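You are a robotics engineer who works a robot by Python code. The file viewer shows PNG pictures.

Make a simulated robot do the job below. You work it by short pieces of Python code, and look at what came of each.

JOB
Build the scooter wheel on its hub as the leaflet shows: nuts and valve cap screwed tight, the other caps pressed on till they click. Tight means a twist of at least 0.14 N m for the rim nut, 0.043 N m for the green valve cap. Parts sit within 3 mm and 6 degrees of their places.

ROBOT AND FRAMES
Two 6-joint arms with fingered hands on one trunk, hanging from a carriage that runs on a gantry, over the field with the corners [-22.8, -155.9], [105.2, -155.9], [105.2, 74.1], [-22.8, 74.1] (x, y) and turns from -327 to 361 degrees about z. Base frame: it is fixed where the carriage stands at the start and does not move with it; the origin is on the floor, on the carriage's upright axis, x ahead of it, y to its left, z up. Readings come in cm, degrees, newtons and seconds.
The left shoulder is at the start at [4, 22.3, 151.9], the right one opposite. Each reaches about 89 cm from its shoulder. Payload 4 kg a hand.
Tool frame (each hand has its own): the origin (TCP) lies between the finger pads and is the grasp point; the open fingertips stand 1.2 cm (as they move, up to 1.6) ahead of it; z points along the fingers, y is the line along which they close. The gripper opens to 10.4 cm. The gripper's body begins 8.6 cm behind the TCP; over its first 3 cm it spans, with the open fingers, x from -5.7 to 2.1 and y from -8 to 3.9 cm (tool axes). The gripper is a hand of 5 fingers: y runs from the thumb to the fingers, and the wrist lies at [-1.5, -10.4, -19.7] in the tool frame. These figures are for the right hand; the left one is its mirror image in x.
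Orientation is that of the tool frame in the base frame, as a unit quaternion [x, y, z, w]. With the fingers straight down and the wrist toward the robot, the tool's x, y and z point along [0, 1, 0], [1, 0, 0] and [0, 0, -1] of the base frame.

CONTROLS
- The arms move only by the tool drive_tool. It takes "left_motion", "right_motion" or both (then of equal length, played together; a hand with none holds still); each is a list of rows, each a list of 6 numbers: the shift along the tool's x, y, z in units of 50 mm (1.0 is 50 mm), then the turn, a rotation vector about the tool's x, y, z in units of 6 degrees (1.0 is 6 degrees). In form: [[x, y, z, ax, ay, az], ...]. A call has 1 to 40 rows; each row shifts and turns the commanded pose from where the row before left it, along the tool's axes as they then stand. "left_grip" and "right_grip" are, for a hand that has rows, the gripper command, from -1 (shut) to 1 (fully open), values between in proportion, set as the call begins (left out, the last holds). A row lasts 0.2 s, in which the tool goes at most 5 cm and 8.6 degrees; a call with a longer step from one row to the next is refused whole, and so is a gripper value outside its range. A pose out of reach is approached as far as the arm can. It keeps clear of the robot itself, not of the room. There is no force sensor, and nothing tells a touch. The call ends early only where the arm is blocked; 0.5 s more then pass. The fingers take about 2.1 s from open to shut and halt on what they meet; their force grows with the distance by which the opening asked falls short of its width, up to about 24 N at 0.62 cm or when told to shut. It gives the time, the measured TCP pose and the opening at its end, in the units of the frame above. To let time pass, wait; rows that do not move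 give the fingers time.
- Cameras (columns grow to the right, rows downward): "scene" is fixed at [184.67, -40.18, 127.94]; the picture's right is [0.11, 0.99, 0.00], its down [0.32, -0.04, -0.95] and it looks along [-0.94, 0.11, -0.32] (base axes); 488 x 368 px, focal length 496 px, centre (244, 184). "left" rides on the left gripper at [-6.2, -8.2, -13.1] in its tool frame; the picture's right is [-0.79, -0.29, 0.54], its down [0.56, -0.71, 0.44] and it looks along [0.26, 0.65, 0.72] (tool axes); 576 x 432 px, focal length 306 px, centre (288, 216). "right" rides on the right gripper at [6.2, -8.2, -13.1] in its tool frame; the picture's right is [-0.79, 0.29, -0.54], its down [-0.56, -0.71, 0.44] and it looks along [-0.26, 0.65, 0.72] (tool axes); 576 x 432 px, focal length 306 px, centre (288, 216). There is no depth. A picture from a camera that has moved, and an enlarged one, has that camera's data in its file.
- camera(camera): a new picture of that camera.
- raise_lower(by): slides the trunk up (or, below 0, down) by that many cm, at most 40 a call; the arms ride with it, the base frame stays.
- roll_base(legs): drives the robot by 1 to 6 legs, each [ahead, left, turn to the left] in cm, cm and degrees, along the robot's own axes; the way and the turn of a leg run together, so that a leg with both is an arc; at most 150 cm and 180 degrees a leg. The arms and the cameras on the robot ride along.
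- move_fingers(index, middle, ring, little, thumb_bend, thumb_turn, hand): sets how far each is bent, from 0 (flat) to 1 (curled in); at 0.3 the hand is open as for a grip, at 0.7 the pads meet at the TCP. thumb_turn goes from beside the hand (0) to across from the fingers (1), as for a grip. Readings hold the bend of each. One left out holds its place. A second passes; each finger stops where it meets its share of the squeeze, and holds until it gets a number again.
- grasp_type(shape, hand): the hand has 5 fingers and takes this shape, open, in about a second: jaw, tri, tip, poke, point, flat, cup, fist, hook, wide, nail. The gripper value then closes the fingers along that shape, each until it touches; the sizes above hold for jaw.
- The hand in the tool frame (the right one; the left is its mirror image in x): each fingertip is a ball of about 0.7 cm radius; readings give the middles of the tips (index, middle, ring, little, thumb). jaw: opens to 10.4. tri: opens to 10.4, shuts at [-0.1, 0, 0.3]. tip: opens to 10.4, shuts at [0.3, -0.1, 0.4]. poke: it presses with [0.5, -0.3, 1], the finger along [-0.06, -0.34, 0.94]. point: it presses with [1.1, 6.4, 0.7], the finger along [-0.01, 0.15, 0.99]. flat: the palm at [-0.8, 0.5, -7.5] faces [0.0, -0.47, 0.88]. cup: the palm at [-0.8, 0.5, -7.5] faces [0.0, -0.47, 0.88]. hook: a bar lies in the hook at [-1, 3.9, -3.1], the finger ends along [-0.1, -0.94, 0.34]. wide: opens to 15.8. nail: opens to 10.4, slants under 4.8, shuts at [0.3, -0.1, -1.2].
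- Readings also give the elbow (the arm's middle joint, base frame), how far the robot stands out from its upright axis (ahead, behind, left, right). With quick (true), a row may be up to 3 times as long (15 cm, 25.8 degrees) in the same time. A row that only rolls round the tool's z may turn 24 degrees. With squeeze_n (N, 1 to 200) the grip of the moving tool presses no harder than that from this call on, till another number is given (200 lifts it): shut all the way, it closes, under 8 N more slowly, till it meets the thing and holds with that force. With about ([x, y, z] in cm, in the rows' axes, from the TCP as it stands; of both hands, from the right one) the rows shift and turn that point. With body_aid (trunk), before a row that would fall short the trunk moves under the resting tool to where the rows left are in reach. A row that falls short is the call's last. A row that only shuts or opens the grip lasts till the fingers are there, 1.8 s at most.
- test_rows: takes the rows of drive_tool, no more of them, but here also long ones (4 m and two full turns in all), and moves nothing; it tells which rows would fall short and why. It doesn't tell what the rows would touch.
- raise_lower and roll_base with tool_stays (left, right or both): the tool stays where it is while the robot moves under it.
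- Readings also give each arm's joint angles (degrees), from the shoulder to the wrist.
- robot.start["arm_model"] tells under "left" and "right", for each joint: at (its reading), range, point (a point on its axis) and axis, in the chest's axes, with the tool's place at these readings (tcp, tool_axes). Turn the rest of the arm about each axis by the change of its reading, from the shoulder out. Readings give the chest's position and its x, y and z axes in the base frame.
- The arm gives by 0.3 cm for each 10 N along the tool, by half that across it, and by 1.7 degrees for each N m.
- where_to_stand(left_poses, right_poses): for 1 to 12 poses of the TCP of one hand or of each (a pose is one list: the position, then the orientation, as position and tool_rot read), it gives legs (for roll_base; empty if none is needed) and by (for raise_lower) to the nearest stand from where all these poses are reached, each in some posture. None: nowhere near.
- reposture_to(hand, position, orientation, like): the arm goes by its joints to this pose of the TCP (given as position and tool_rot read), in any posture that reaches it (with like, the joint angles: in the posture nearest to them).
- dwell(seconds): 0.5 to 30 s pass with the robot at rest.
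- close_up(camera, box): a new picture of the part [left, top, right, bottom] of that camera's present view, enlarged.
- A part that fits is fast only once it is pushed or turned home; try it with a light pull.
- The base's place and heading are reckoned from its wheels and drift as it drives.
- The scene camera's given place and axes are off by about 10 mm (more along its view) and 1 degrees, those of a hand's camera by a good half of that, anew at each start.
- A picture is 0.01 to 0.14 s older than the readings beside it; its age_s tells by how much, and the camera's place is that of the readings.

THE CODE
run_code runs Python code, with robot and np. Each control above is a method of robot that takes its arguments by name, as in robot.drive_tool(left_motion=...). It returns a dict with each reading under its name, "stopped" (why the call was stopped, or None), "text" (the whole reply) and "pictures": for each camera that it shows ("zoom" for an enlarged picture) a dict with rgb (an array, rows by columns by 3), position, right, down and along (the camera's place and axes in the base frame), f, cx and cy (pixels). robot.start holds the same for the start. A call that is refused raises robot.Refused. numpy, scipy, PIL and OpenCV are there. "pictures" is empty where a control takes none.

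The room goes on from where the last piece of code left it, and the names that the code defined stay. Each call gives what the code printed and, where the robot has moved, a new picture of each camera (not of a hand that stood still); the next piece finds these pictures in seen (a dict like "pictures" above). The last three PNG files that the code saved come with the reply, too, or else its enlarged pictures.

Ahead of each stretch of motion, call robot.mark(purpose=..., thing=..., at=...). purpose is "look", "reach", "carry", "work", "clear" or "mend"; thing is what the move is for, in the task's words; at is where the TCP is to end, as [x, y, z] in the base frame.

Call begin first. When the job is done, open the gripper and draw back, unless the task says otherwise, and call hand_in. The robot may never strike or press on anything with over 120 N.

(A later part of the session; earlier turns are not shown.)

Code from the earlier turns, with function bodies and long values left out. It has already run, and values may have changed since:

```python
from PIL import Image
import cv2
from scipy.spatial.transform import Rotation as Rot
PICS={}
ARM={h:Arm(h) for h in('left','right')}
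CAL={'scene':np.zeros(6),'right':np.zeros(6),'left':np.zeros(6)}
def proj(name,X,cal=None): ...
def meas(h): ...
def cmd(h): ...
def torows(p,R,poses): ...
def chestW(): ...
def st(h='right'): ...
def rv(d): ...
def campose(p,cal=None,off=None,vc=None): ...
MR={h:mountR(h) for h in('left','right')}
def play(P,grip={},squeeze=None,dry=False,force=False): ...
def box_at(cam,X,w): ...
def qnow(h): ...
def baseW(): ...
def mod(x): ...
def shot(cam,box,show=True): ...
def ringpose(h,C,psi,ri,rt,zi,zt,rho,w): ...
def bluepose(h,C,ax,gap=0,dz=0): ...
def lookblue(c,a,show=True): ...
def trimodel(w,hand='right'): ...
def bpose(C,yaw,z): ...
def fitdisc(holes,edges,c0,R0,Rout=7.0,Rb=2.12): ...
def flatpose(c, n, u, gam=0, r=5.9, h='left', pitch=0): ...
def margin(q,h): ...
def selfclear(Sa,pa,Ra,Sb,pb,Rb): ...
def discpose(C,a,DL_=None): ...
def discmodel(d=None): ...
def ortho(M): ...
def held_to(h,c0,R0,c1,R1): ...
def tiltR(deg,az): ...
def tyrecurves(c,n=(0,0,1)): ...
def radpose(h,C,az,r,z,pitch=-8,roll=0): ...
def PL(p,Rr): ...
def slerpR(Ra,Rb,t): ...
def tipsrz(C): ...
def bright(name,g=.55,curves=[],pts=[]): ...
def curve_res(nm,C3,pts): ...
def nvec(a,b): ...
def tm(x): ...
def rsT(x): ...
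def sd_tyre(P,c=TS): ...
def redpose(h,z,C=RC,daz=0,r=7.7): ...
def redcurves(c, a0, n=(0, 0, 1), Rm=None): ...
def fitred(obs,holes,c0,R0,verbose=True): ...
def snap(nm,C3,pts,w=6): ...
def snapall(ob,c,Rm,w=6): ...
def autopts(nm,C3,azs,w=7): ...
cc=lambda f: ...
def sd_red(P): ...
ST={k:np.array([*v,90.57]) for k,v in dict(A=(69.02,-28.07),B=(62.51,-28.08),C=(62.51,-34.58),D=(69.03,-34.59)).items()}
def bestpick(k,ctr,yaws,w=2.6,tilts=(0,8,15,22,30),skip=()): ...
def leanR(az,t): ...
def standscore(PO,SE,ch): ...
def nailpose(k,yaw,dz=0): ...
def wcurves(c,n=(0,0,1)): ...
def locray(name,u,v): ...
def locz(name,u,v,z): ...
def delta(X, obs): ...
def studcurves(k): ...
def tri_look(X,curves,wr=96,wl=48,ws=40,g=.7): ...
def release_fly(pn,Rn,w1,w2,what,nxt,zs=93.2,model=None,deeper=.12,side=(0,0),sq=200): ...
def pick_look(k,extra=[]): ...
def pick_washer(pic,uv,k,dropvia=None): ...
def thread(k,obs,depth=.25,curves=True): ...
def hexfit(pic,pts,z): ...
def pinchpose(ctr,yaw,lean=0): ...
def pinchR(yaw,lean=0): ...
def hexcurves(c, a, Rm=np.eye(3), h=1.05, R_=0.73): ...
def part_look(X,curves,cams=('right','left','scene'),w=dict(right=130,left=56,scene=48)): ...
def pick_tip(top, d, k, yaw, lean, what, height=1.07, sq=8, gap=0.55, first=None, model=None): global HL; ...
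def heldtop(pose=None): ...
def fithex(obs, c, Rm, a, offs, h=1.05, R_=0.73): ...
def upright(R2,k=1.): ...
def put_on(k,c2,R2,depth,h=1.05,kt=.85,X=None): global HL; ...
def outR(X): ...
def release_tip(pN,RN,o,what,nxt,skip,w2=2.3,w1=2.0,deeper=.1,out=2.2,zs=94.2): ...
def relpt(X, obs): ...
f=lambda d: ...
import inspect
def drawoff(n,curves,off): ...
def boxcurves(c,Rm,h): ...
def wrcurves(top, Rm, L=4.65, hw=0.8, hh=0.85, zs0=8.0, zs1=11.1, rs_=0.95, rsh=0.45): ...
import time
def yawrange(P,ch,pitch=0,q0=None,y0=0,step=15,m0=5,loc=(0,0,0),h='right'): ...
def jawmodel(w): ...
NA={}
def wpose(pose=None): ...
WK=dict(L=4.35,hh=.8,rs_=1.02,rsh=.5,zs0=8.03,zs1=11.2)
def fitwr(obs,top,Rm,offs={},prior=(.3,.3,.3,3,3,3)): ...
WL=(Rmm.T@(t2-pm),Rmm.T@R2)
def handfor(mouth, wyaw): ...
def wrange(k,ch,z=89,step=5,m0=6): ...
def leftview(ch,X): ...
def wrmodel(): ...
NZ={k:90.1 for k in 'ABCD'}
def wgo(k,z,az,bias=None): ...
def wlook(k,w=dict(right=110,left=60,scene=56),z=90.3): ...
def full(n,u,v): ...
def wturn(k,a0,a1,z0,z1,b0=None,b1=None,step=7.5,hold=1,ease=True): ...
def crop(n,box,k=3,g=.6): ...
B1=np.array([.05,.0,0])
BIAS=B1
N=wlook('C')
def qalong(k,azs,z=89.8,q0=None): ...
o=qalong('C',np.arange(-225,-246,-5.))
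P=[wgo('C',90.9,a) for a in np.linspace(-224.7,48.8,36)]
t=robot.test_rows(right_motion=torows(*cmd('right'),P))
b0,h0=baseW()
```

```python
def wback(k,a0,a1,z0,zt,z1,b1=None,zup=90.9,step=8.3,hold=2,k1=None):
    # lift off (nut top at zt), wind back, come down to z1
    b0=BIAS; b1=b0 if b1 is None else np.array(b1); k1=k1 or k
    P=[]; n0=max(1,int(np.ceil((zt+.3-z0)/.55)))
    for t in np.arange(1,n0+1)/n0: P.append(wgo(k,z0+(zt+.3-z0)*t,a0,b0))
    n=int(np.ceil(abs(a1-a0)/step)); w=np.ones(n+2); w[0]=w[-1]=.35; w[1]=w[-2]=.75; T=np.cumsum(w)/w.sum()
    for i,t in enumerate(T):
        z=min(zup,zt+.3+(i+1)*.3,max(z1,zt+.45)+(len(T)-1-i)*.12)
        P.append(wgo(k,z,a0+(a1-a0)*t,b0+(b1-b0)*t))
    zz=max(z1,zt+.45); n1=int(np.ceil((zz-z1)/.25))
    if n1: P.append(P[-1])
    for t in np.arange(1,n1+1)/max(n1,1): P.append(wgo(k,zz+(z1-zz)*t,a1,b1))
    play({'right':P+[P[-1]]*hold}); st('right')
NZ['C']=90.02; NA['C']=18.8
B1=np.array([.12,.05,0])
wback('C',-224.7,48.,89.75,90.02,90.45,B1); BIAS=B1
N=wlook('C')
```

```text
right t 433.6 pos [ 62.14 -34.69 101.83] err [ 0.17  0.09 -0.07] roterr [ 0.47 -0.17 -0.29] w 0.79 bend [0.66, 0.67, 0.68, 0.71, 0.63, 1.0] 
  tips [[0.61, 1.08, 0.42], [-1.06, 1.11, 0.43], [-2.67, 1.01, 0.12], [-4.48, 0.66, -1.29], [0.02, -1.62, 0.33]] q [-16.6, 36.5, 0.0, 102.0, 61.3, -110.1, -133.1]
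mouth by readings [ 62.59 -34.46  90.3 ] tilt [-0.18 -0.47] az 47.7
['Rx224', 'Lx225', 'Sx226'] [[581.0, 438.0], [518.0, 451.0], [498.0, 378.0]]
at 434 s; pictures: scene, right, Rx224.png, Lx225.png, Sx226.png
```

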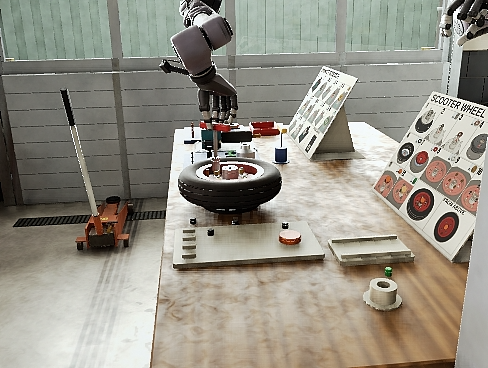

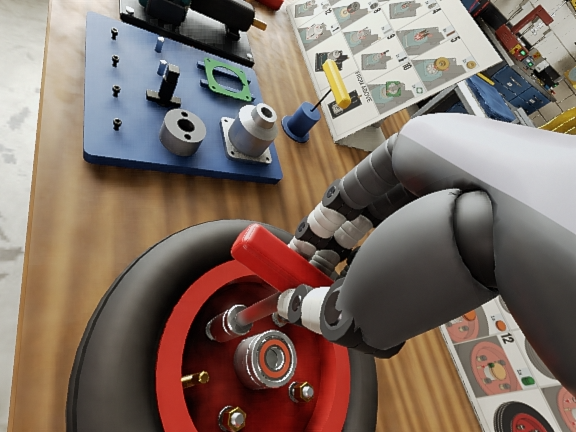

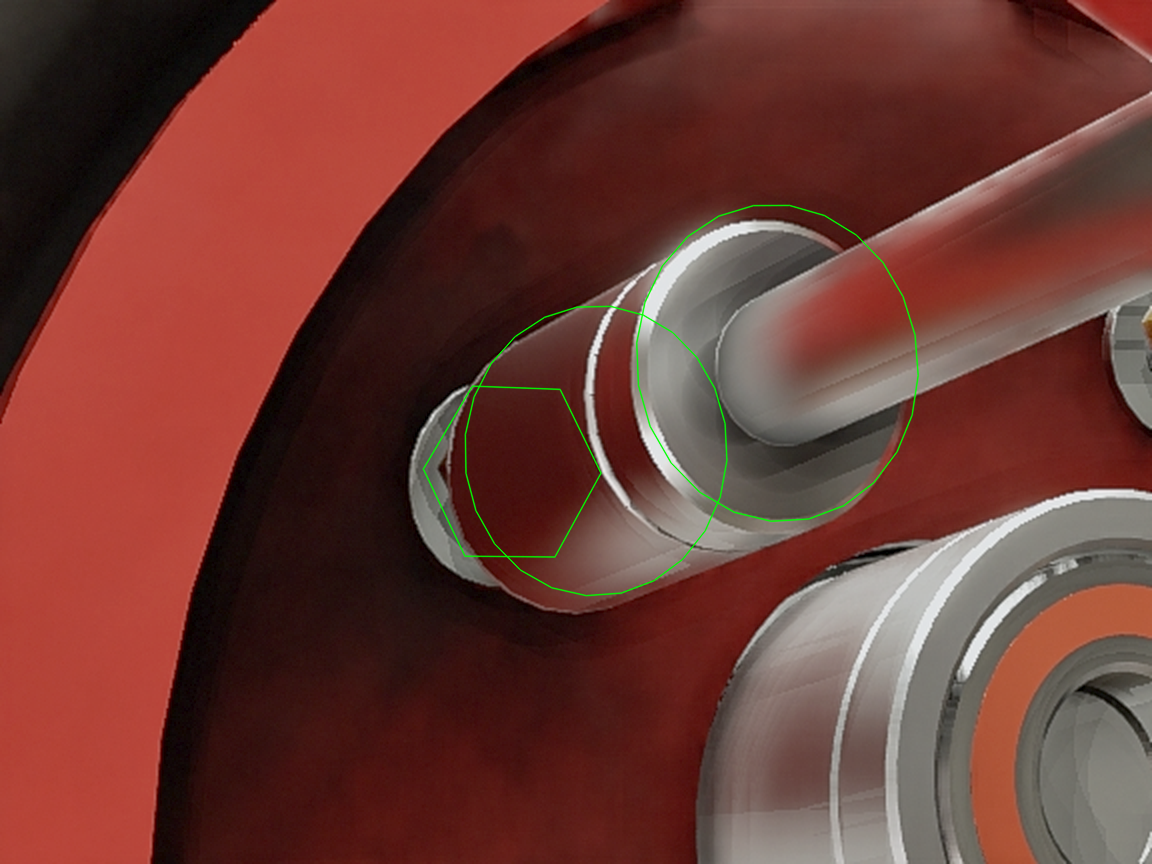

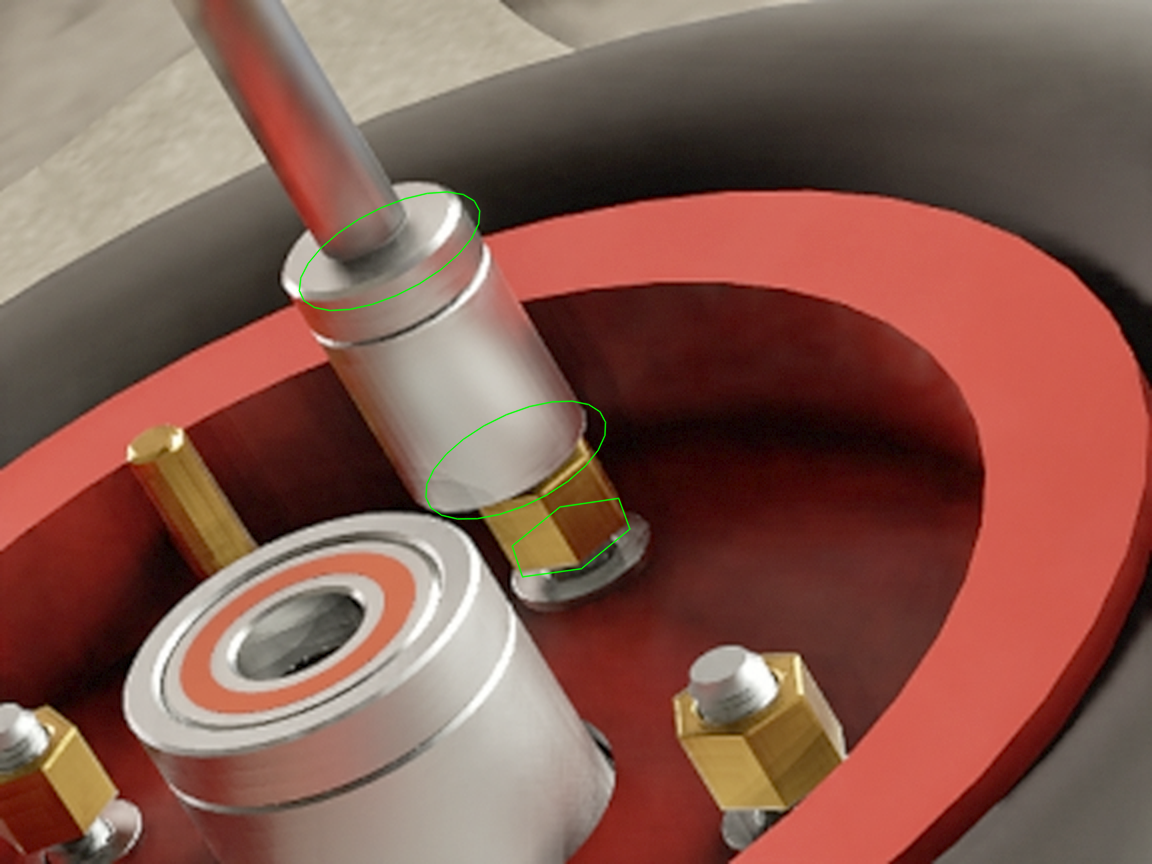

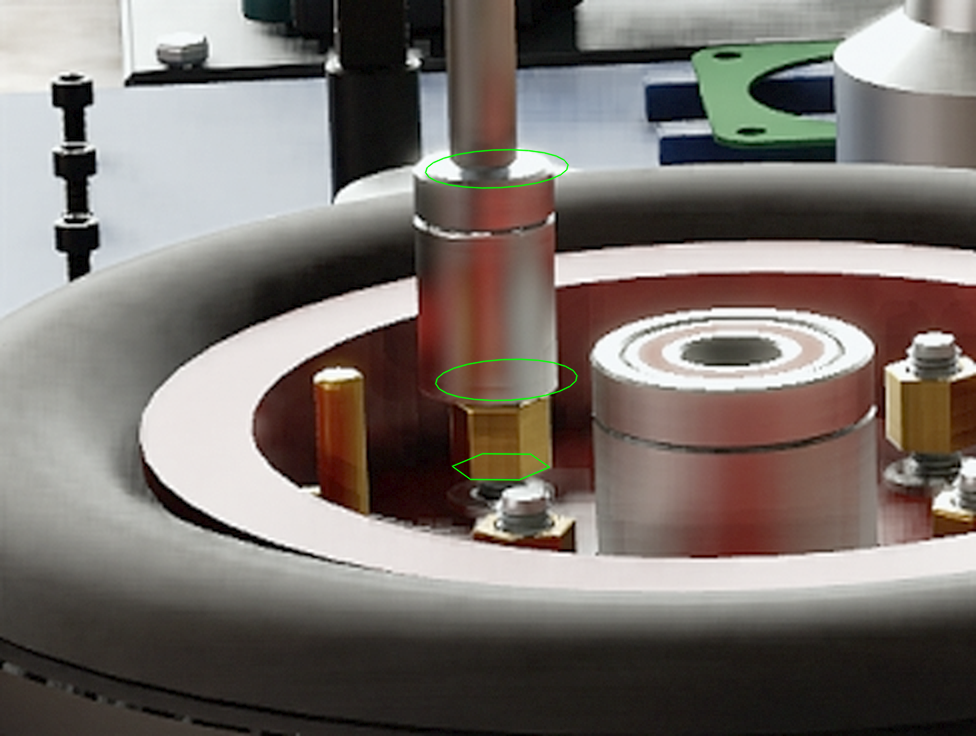

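```python
from scipy import ndimage as ndi, optimize as opt
def big(n):
    p=PICS[n]; s=p['scale']; return np.array(Image.fromarray(p['rgb']).resize((p['rgb'].shape[1]*s,p['rgb'].shape[0]*s),Image.LANCZOS))
def gradim(n,sig=1.5):
    im=(big(n)/255.)**.6; return np.stack([ndi.gaussian_filter(im,(sig,sig,0),order=(0,1,0)),ndi.gaussian_filter(im,(sig,sig,0),order=(1,0,0))])
def sockpts(n,m,z):
    # silhouette points and their tangents; m mouth centre, z axis
    c=campose(PICS[n])[0]; v=m+z*1.5-c; v-=z*(v@z); v/=np.linalg.norm(v); s=np.cross(z,v); P=[];T=[];W=[]
    for sg in(-1,1):
        for h in np.linspace(.2,2.25,14): P.append(m+z*h+sg*1.05*s);T.append(z);W.append(1)
        for h in np.linspace(2.6,3.0,3): P.append(m+z*h+sg*1.05*s);T.append(z);W.append(1)
        for h in np.linspace(3.9,6,8): P.append(m+z*h+sg*.5*s);T.append(z);W.append(.7)
    for a in np.radians(np.linspace(-70,70,15)):
        r=-v*np.cos(a)+s*np.sin(a); t=v*np.sin(a)+s*np.cos(a)
        P.append(m+1.03*r);T.append(t);W.append(1.2)
        P.append(m+z*3.22-.98*r);T.append(t);W.append(.6 if abs(a)>.6 else 0)
    return np.array(P),np.array(T),np.array(W)
def senergy(n,Gd,off,m,z):
    P,T,W=sockpts(n,m,z); uv=proj(n,P)+off; t=proj(n,P+T*.01)+off-uv; t/=np.linalg.norm(t,axis=1)[:,None]
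    H_,W_=Gd.shape[1:3]; ok=(uv[:,0]>2)&(uv[:,0]<W_-3)&(uv[:,1]>2)&(uv[:,1]<H_-3); u=np.clip(uv[:,0]-.5,0,W_-1.001);v=np.clip(uv[:,1]-.5,0,H_-1.001)
    i=v.astype(int);j=u.astype(int);a=(v-i)[None,:,None];b=(u-j)[None,:,None]
    g=Gd[:,i,j]*(1-a)*(1-b)+Gd[:,i+1,j]*a*(1-b)+Gd[:,i,j+1]*(1-a)*b+Gd[:,i+1,j+1]*a*b
    e=np.linalg.norm(g[0]*t[:,1:]-g[1]*t[:,:1],axis=1); return (W*ok*np.sqrt(e)).sum()/(W*ok).sum()
def fitsock(pics,offs,m0,z0):
    best=None
    for sig,steps in((4,[.12]),(1.8,[.04])):
        Gd={n:gradim(n,sig) for n in pics}
        def E(x): z=z0+np.r_[np.radians(x[3:5]*8),0]; z/=np.linalg.norm(z); return -sum(senergy(n,Gd[n],offs[n],m0+x[:3],z) for n in pics)+.004*(x[3:5]**2).sum()*8
        if best is None:
            g=np.arange(-.36,.37,.12); cand=sorted([(E(np.r_[a,b,c,0,0]),a,b,c) for a in g for b in g for c in g[1:-1]])[:3]; X0=[np.r_[c[1:],0,0] for c in cand]
        else: X0=[best]
        best=min([opt.minimize(E,x,method='Nelder-Mead',options=dict(initial_simplex=np.vstack([x,x+np.eye(5)*steps[0]]),xatol=.004,fatol=1e-5,maxfev=350)) for x in X0],key=lambda s:s.fun).x
    z=z0+np.r_[np.radians(best[3:5]*8),0]; return m0+best[:3],z/np.linalg.norm(z)
LREF='Lx202'; LST={'C':(620,243),'B':(761,399),'A':(392,603),'D':(286,436)}
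def lshift(n):
    # where the reference picture's content lies in picture n: returns a map of pixels
    a=PICS[LREF];b=PICS[n]; k=b['f']*b['scale']/(a['f']*a['scale'])
    A=cv2.resize(big(LREF),None,fx=k,fy=k,interpolation=cv2.INTER_AREA if k<1 else cv2.INTER_CUBIC); B=big(n)
    f=lambda uv:(np.array(uv)-np.array([a['cx'],a['cy']])*a['scale'])*k+np.array([b['cx'],b['cy']])*b['scale']
    D=[]
    for uv in list(LST.values())+[(485,380),(392,255),(930,250),(760,150),(850,460),(190,660),(140,540),(430,690),(610,630)]:
        r=int(45*k); p=np.round(np.array(uv)*k).astype(int); q=np.round(f(p/k)).astype(int); m=int(16*k)
        if min(q)-r-m<0 or q[0]+r+m>=B.shape[1] or q[1]+r+m>=B.shape[0]: continue
        R_=cv2.matchTemplate(B[q[1]-r-m:q[1]+r+m,q[0]-r-m:q[0]+r+m],A[p[1]-r:p[1]+r,p[0]-r:p[0]+r],cv2.TM_CCOEFF_NORMED); _,s,_,l=cv2.minMaxLoc(R_)
        if s>.85 and uv in list(LST.values())+[(485,380),(392,255),(850,460)]: D.append(np.array(l)-m+q-f(p/k))
    d=np.median(D,0); return lambda uv:f(uv)+d
SOFF=np.array([1.5,0])/(976/56)
def wmeasure(k,show=True,z=91.2):
    top,Rm=wpose(meas('right')); X=np.r_[ST[k][:2],z]
    nl=shot('left',box_at('left',X,76),False); ns=shot('scene',box_at('scene',X+[0,0,.6],56),False)
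    offs={nl:lshift(nl)(LST[k])-proj(nl,ST[k]),ns:SOFF*PICS[ns]['f']*PICS[ns]['scale']/496}
    m,za=fitsock([nl,ns],offs,top-Rm[:,2]*11.28,Rm[:,2])
    print(k,'mouth-stud',(m[:2]-ST[k][:2]).round(2),'z',m[2].round(2),'tilt',np.degrees(za[:2]).round(1),'| by readings',(top-Rm[:,2]*11.28-np.r_[ST[k][:2],0]).round(2))
    ims=[]
    for n in(nl,ns):
        im=(255*(big(n)/255.)**.7).astype(np.uint8); P,T,W=sockpts(n,m,za)
        for u,v in proj(n,P[W>0])+offs[n]: cv2.circle(im,(int(u),int(v)),1,(0,255,0),-1)
        u,v=(proj(n,np.r_[ST[k][:2],90.6])+offs[n]).astype(int); h=300; im=np.pad(im,((h,h),(h,h),(0,0))); ims.append(im[v+h-330:v+h+210,u+h-250:u+h+190])
    if show: Image.fromarray(np.hstack(ims)).resize((1320,810),Image.LANCZOS).save('wm.png')
    return m,za,(nl,ns),offs
t=time.time(); m,za,Np,offs=wmeasure('C'); print(time.time()-t,offs)
```

```text
C mouth-stud [ 0.18 -0.16] z 90.22 tilt [-0.3  0.7] | by readings [ 0.09  0.13 90.3 ]
7.381324768066406 {'Lx227': array([-3.98, -5.55]), 'Sx228': array([1.5, 0. ])}
at 434 s; pictures: wm.png
```

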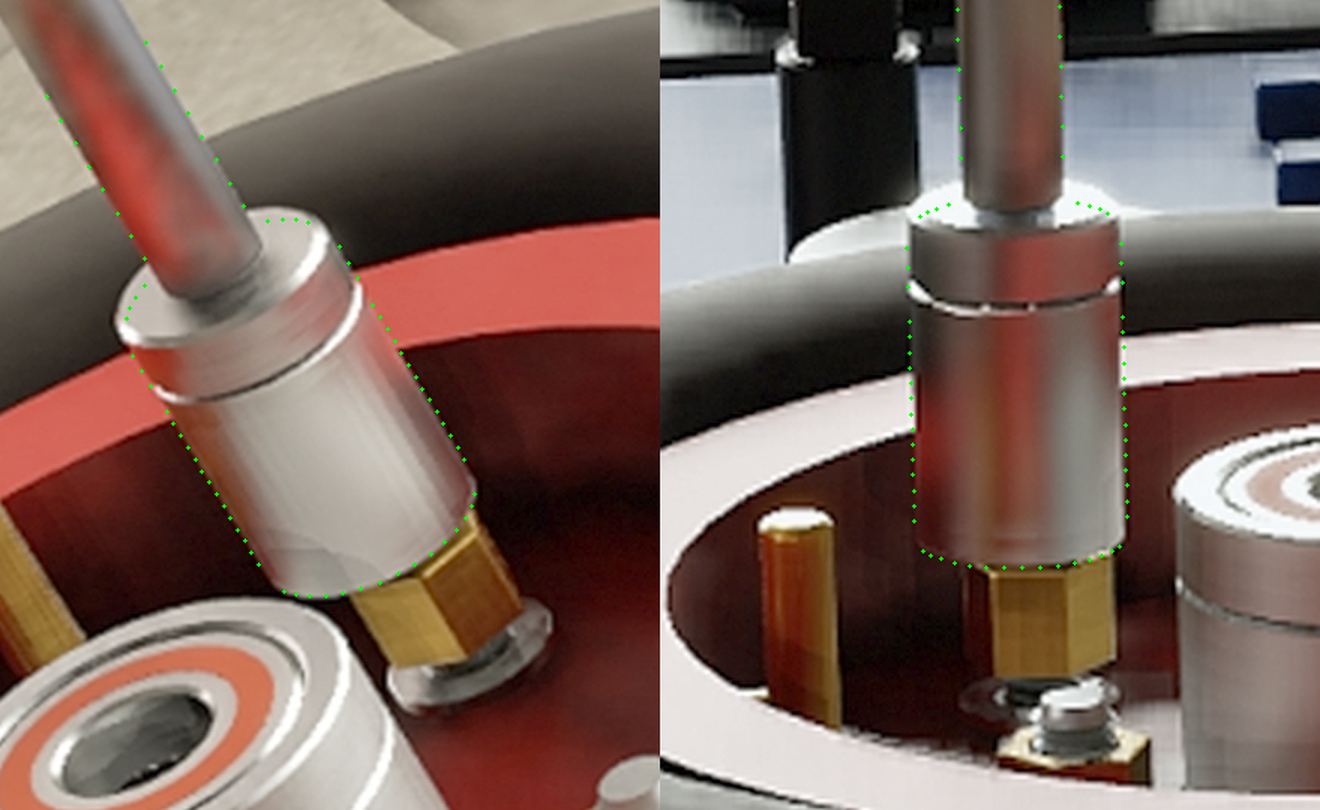

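```python
src=inspect.getsource(sockpts).replace('z*3.22','z*3.31'); exec(src)
BIAS=BIAS+np.r_[m[:2]-ST['C'][:2],0]; BIAS[2]=-.15; print(BIAS)
play({'right':[wgo('C',z,48.) for z in (90.3,90.3,90.1,89.9,89.65,89.65)]}); st('right')
m,za,Np,offs=wmeasure('C')
```

```text
[ 0.3  -0.11 -0.15]
right t 435.2 pos [ 61.9  -34.51 101.25] err [ 0.12  0.1  -0.  ] roterr [ 0.47 -0.17 -0.29] w 0.79 bend [0.66, 0.67, 0.68, 0.71, 0.63, 1.0] 
  tips [[0.61, 1.08, 0.42], [-1.06, 1.11, 0.43], [-2.67, 1.01, 0.12], [-4.48, 0.66, -1.29], [0.02, -1.62, 0.33]] q [-16.5, 35.3, 0.0, 100.9, 59.8, -109.8, -134.2]
C mouth-stud [-0.02 -0.  ] z 89.48 tilt [-0.5  0.8] | by readings [-0.15  0.31 89.72]
at 435 s; pictures: scene, right, wm.png
```

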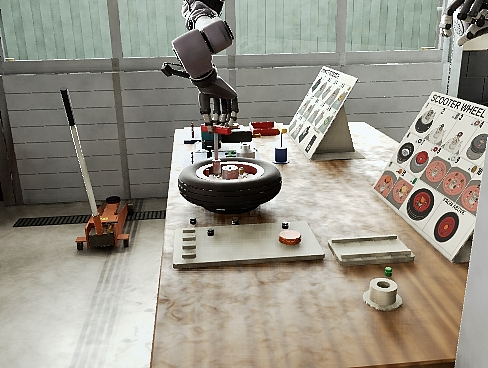

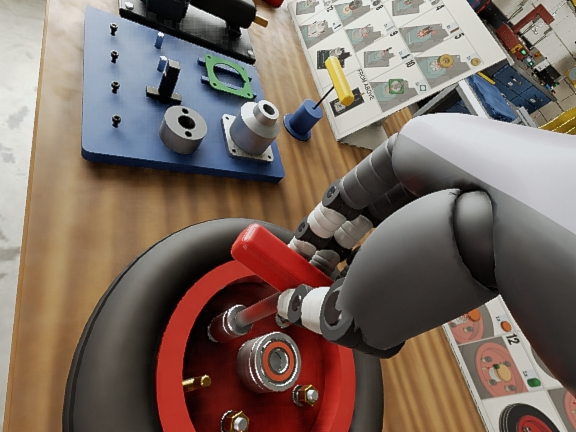

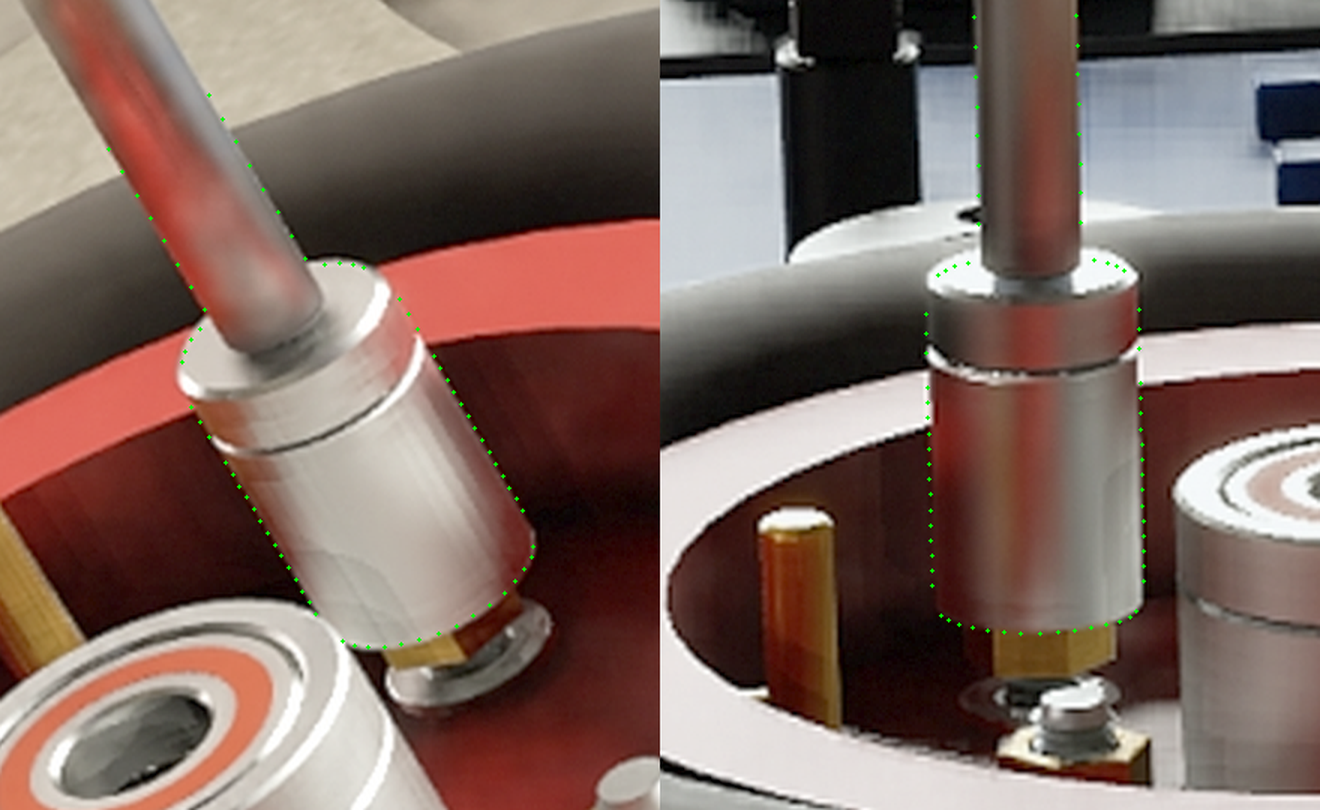

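```python
def wl_update(show=False,keep=True):
    global WL
    n=shot('right',[195,285,305,367],False); c,Rc_=campose(PICS[n]); H=Rc_@rv(CAL['right'][3:]).T@MR['right'].T if False else None
    pm,Rmm=meas('right'); top,Rm=wpose((pm,Rmm)); x=np.zeros(2)
    for sig in(4,1.8):
        Gd=gradim(n,sig)
        def ax(x): z=Rm@np.r_[-x/11.3,1]; return z/np.linalg.norm(z)
        E=lambda x:-senergy(n,Gd,0,top-ax(x)*11.3,ax(x))
        if sig==4: g=np.arange(-.6,.61,.1); x=np.array(min([(E(np.array([a,b])),a,b) for a in g for b in g])[1:])
        x=opt.minimize(E,x,method='Nelder-Mead',options=dict(initial_simplex=np.vstack([x,x+np.eye(2)*.05]),xatol=.003,fatol=1e-6)).x
    z=ax(x); v=np.cross(Rm[:,2],z); R2=Rot.from_rotvec(v).as_matrix()@Rm
    if keep: WL=(WL[0],Rmm.T@R2)
    print('mouth moved in the grip by',x.round(2),'now at',(WL[0]-WL[1][:,2]*11.3).round(2))
    if show:
        P,T,W=sockpts(n,top-z*11.3,z); bright(n,.7,pts=proj(n,P[W>0]))
    return x
WL0=WL; x=wl_update(True,False)
```

```text
mouth moved in the grip by [-0.03 -0.22] now at [-0.49 -0.3  11.55]
at 435 s; pictures: Rx231.png
```

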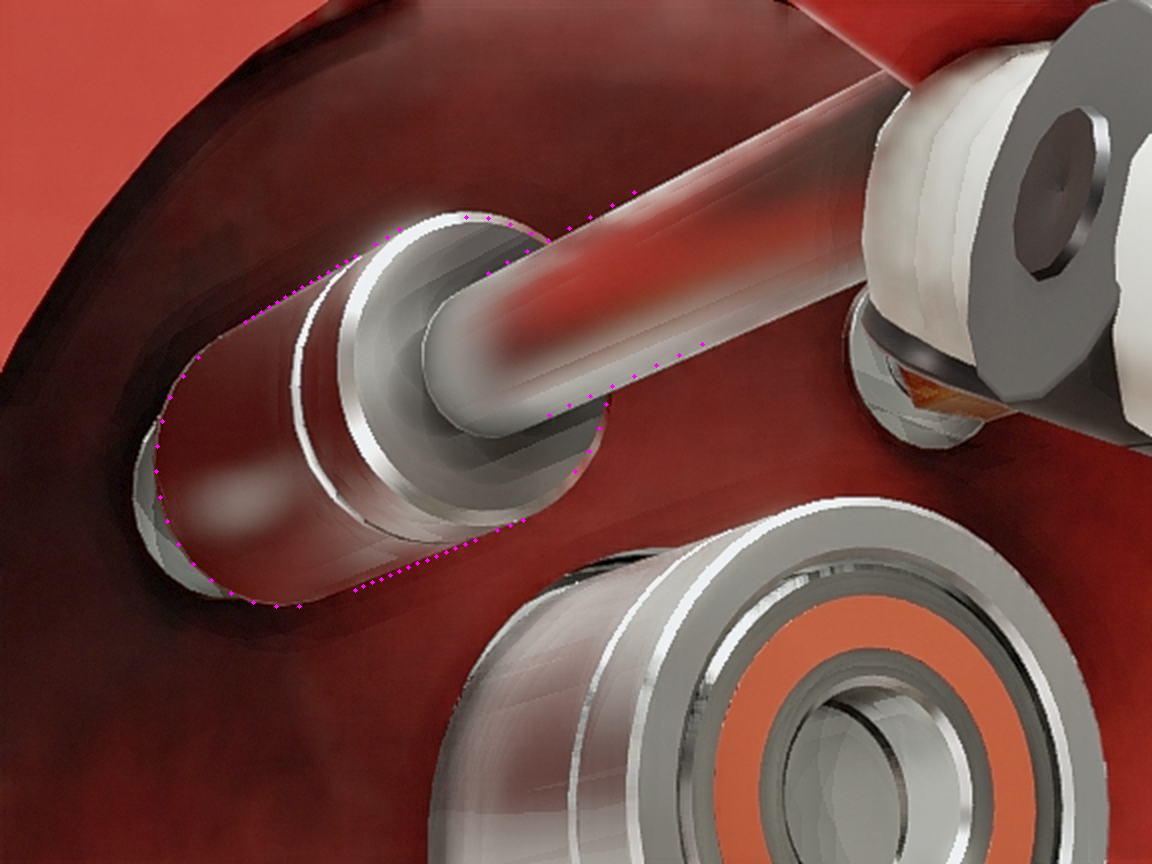

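```python
wl_update(); BIAS=np.array([.16,.06,-.15]); BE=np.array([.05,0,-.15]); BS=BIAS.copy()
wturn('C',48,-222,89.65,89.55,BS,BE,step=8.2); BIAS=BE
m,za,Np,offs=wmeasure('C'); wl_update(keep=False)
a=shot('scene',box_at('scene',np.r_[ST['C'][:2],89.8],32))
```

```text
mouth moved in the grip by [-0.03 -0.22] now at [-0.44 -0.52 11.54]
right t 442.6 pos [ 62.81 -34.96 101.28] err [0.22 0.04 0.12] roterr [ 0.28  0.01 -0.3 ] w 0.74 bend [0.67, 0.67, 0.69, 0.71, 0.64, 1.0] 
  tips [[0.61, 1.08, 0.42], [-1.06, 1.11, 0.43], [-2.74, 0.97, 0.01], [-4.48, 0.66, -1.29], [-0.14, -1.63, 0.27]] q [-19.8, 8.0, 0.0, 102.3, -22.8, -105.7, 126.2]
C mouth-stud [ 0.   -0.01] z 89.57 tilt [-0.1  0.2] | by readings [ 0.17  0.09 89.74]
mouth moved in the grip by [0.5  0.53] now at [-0.44 -0.52 11.54]
at 443 s; pictures: scene, right, wm.png, Sx236.png
```

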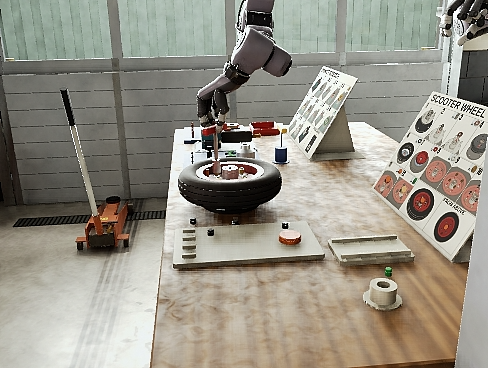

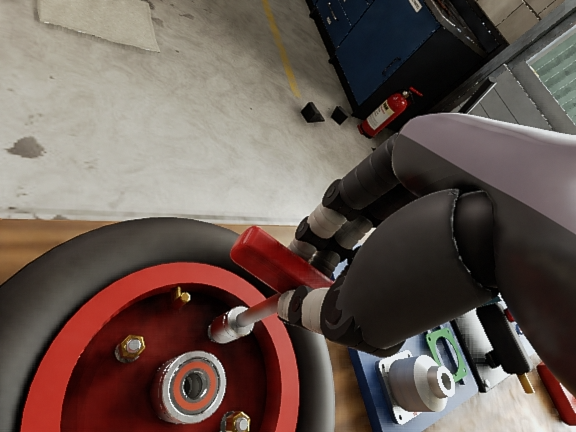

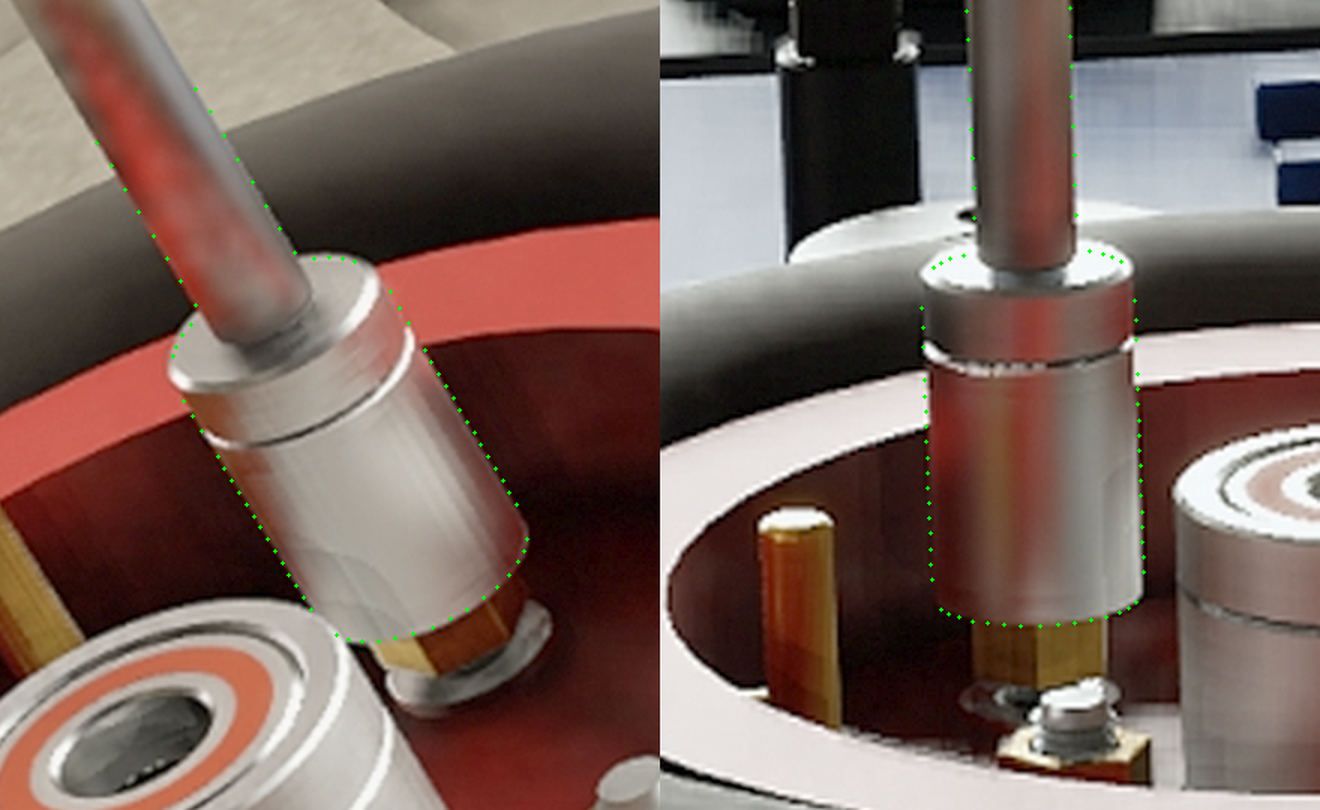

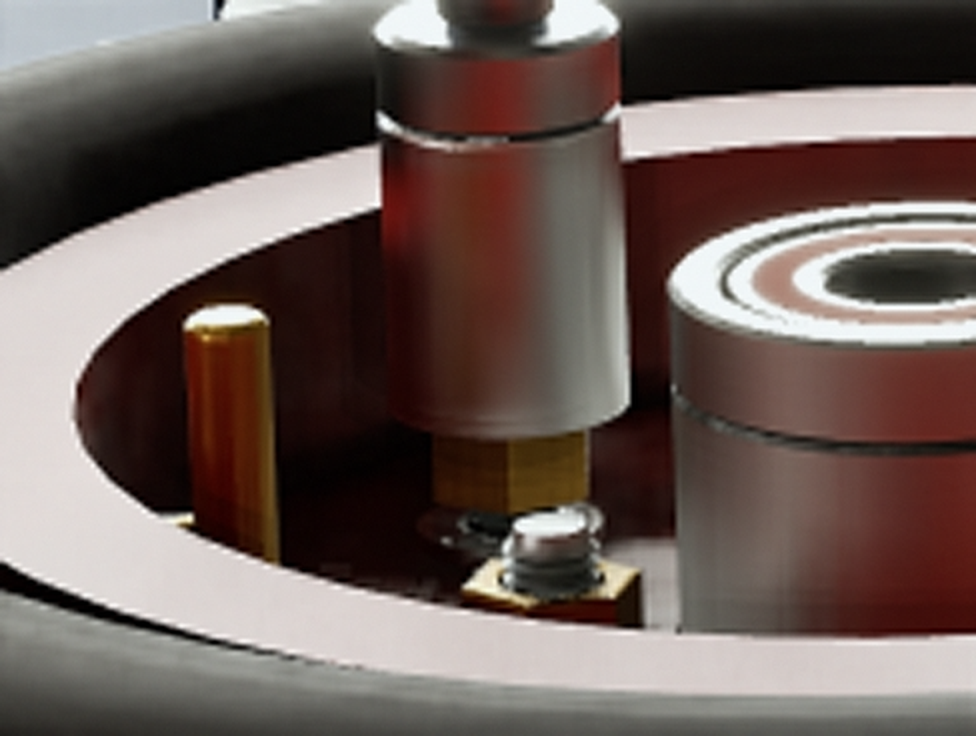

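```python
n=shot('right',[190,205,380,350],False); top,Rm=wpose(meas('right')); bright(n,.5,wrcurves(top,Rm,**WK))
a=shot('scene',box_at('scene',top+[0,0,1],70),False); bright(a,.7,wrcurves(top,Rm,**WK))
b=shot('left',box_at('left',top+[0,0,1],90),False); bright(b,.7,wrcurves(top,Rm,**WK))
```

```text
at 443 s; pictures: Rx237.png, Sx238.png, Lx239.png
```

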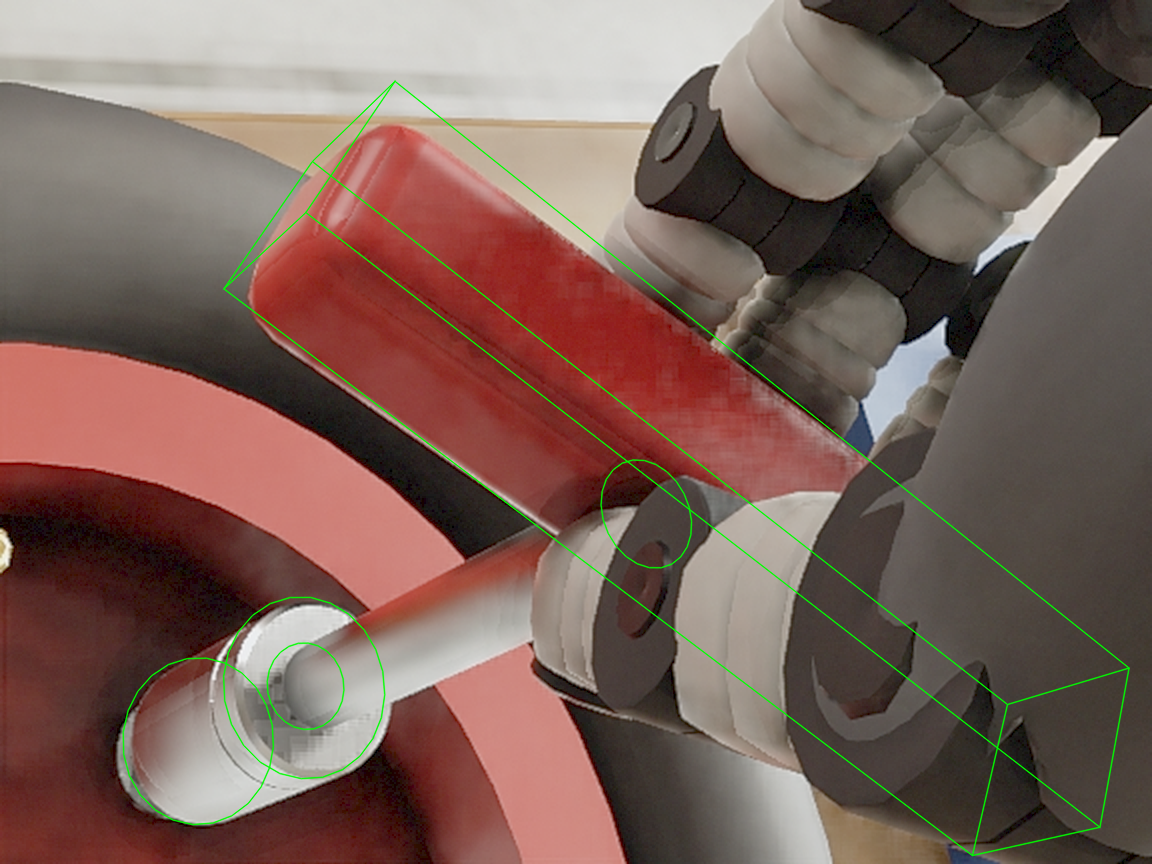

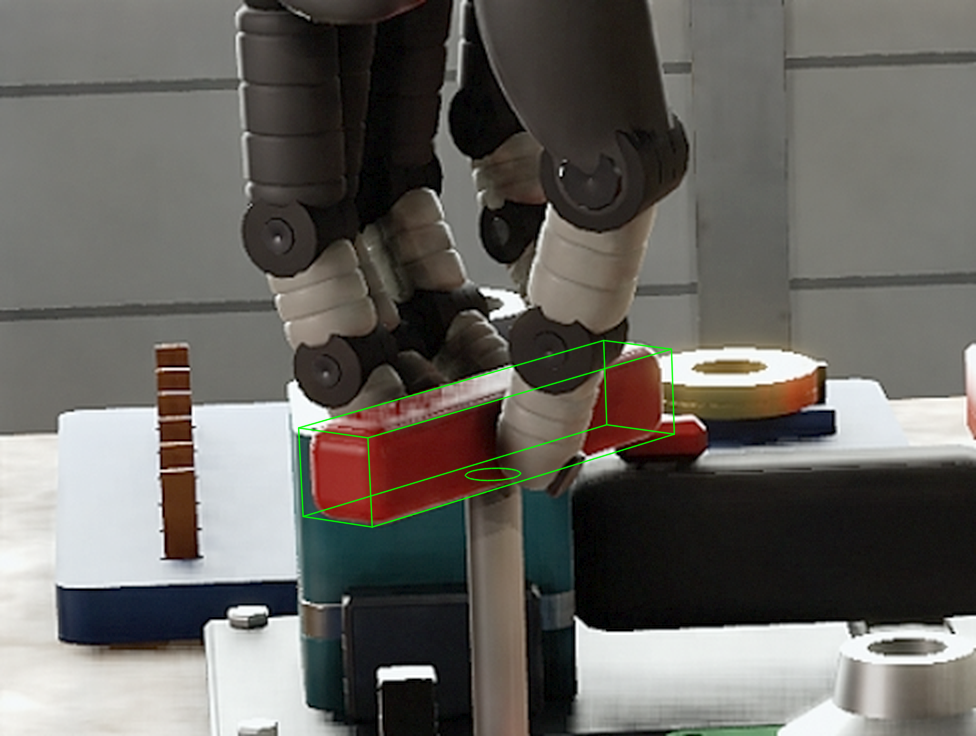

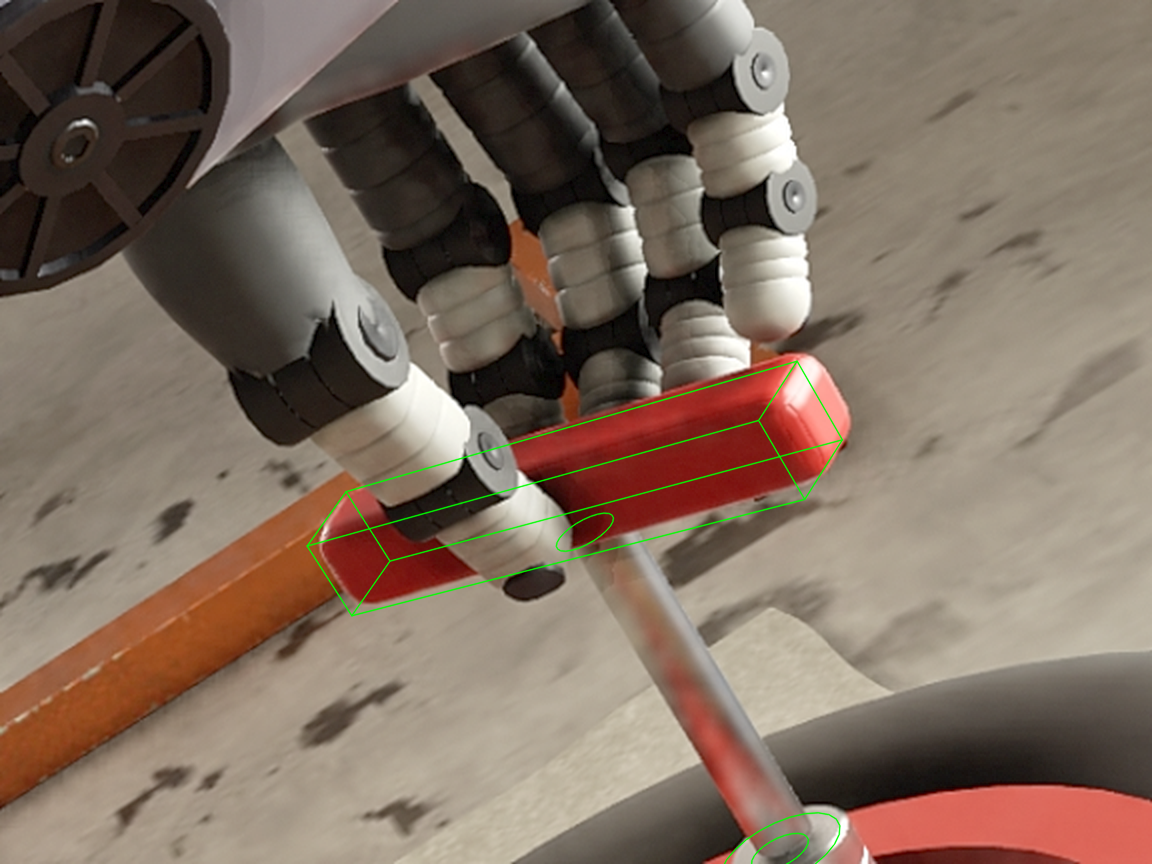

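```python
TURN={'C':515.}
def ntop(k): return 90.1-.125*TURN[k]/360
def engage(k,az,depth=.55,show=False):
    # from the hover: centre by the pictures, lower, check
    global BIAS,BS
    m,za,_,_=wmeasure(k,show); d=m[:2]-ST[k][:2]
    if np.linalg.norm(d)>.45: raise RuntimeError('far off')
    BIAS=BIAS+np.r_[d,0]; BS=BIAS.copy(); zt=ntop(k)
    Z=([zt+.3] if np.linalg.norm(d)>.07 else [])+[zt+.15,zt-.05,zt-.3,zt-.3]
    play({'right':[wgo(k,z,az) for z in Z]}); m,za,_,_=wmeasure(k,show)
    return m[2]<zt-.17
def stroke(k,a0,a1,depth=.55,lag=6):
    global BIAS
    b0=BIAS.copy(); z0=ntop(k)-.3; zA=ntop(k)-depth; TURN[k]+=abs(a1-a0)-lag; z1=ntop(k)-depth
    n=int(np.ceil(abs(a1-a0)/8.2)); w=np.ones(n+2); w[0]=w[-1]=.4; T=np.cumsum(w)/w.sum()
    P=[wgo(k,zA,a0,b0)]+[wgo(k,zA+(z1-zA)*t,a0+(a1-a0)*t,b0+(BE-b0)*t) for t in T]
    play({'right':P+[P[-1]]}); BIAS=BE.copy(); st('right')
def back(k,a0,a1,depth=.55):
    global BIAS
    wback(k,a0,a1,ntop(k)-depth,ntop(k),ntop(k)+.35,BS,zup=ntop(k)+.8,hold=1); BIAS=BS.copy()
back('C',-222,24,.37)
ok=engage('C',24,show=True); print(ok,BS)
if ok: stroke('C',24,-222); a=shot('scene',box_at('scene',np.r_[ST['C'][:2],89.8],32))
```

```text
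right t 450.0 pos [ 62.03 -34.59 102.07] err [0.12 0.02 0.19] roterr [ 0.03 -0.29 -0.64] w 0.8 bend [0.67, 0.67, 0.68, 0.71, 0.64, 1.0] 
  tips [[0.61, 1.08, 0.42], [-1.06, 1.11, 0.43], [-2.7, 1.06, -0.04], [-4.48, 0.66, -1.29], [-0.14, -1.63, 0.27]] q [-22.7, 46.4, 0.0, 101.7, 79.0, -90.9, -114.6]
C mouth-stud [-0.07 -0.06] z 90.21 tilt [ 1.  -0.4] | by readings [ 0.02 -0.04 90.53]
C mouth-stud [0.   0.01] z 89.47 tilt [ 1.  -0.1] | by readings [ 0.03  0.06 89.63]
True [ 0.09  0.   -0.15]
right t 458.5 pos [ 62.75 -35.03 101.09] err [ 0.16 -0.03  0.19] roterr [ 0.24 -0.1  -0.41] w 0.81 bend [0.67, 0.67, 0.68, 0.71, 0.64, 1.0] 
  tips [[0.61, 1.08, 0.42], [-1.06, 1.11, 0.43], [-2.66, 0.97, 0.0], [-4.48, 0.66, -1.29], [0.0, -1.58, 0.29]] q [-19.7, 8.0, 0.0, 101.8, -22.7, -105.3, 126.4]
at 459 s; pictures: scene, wm.png, Sx244.png
```

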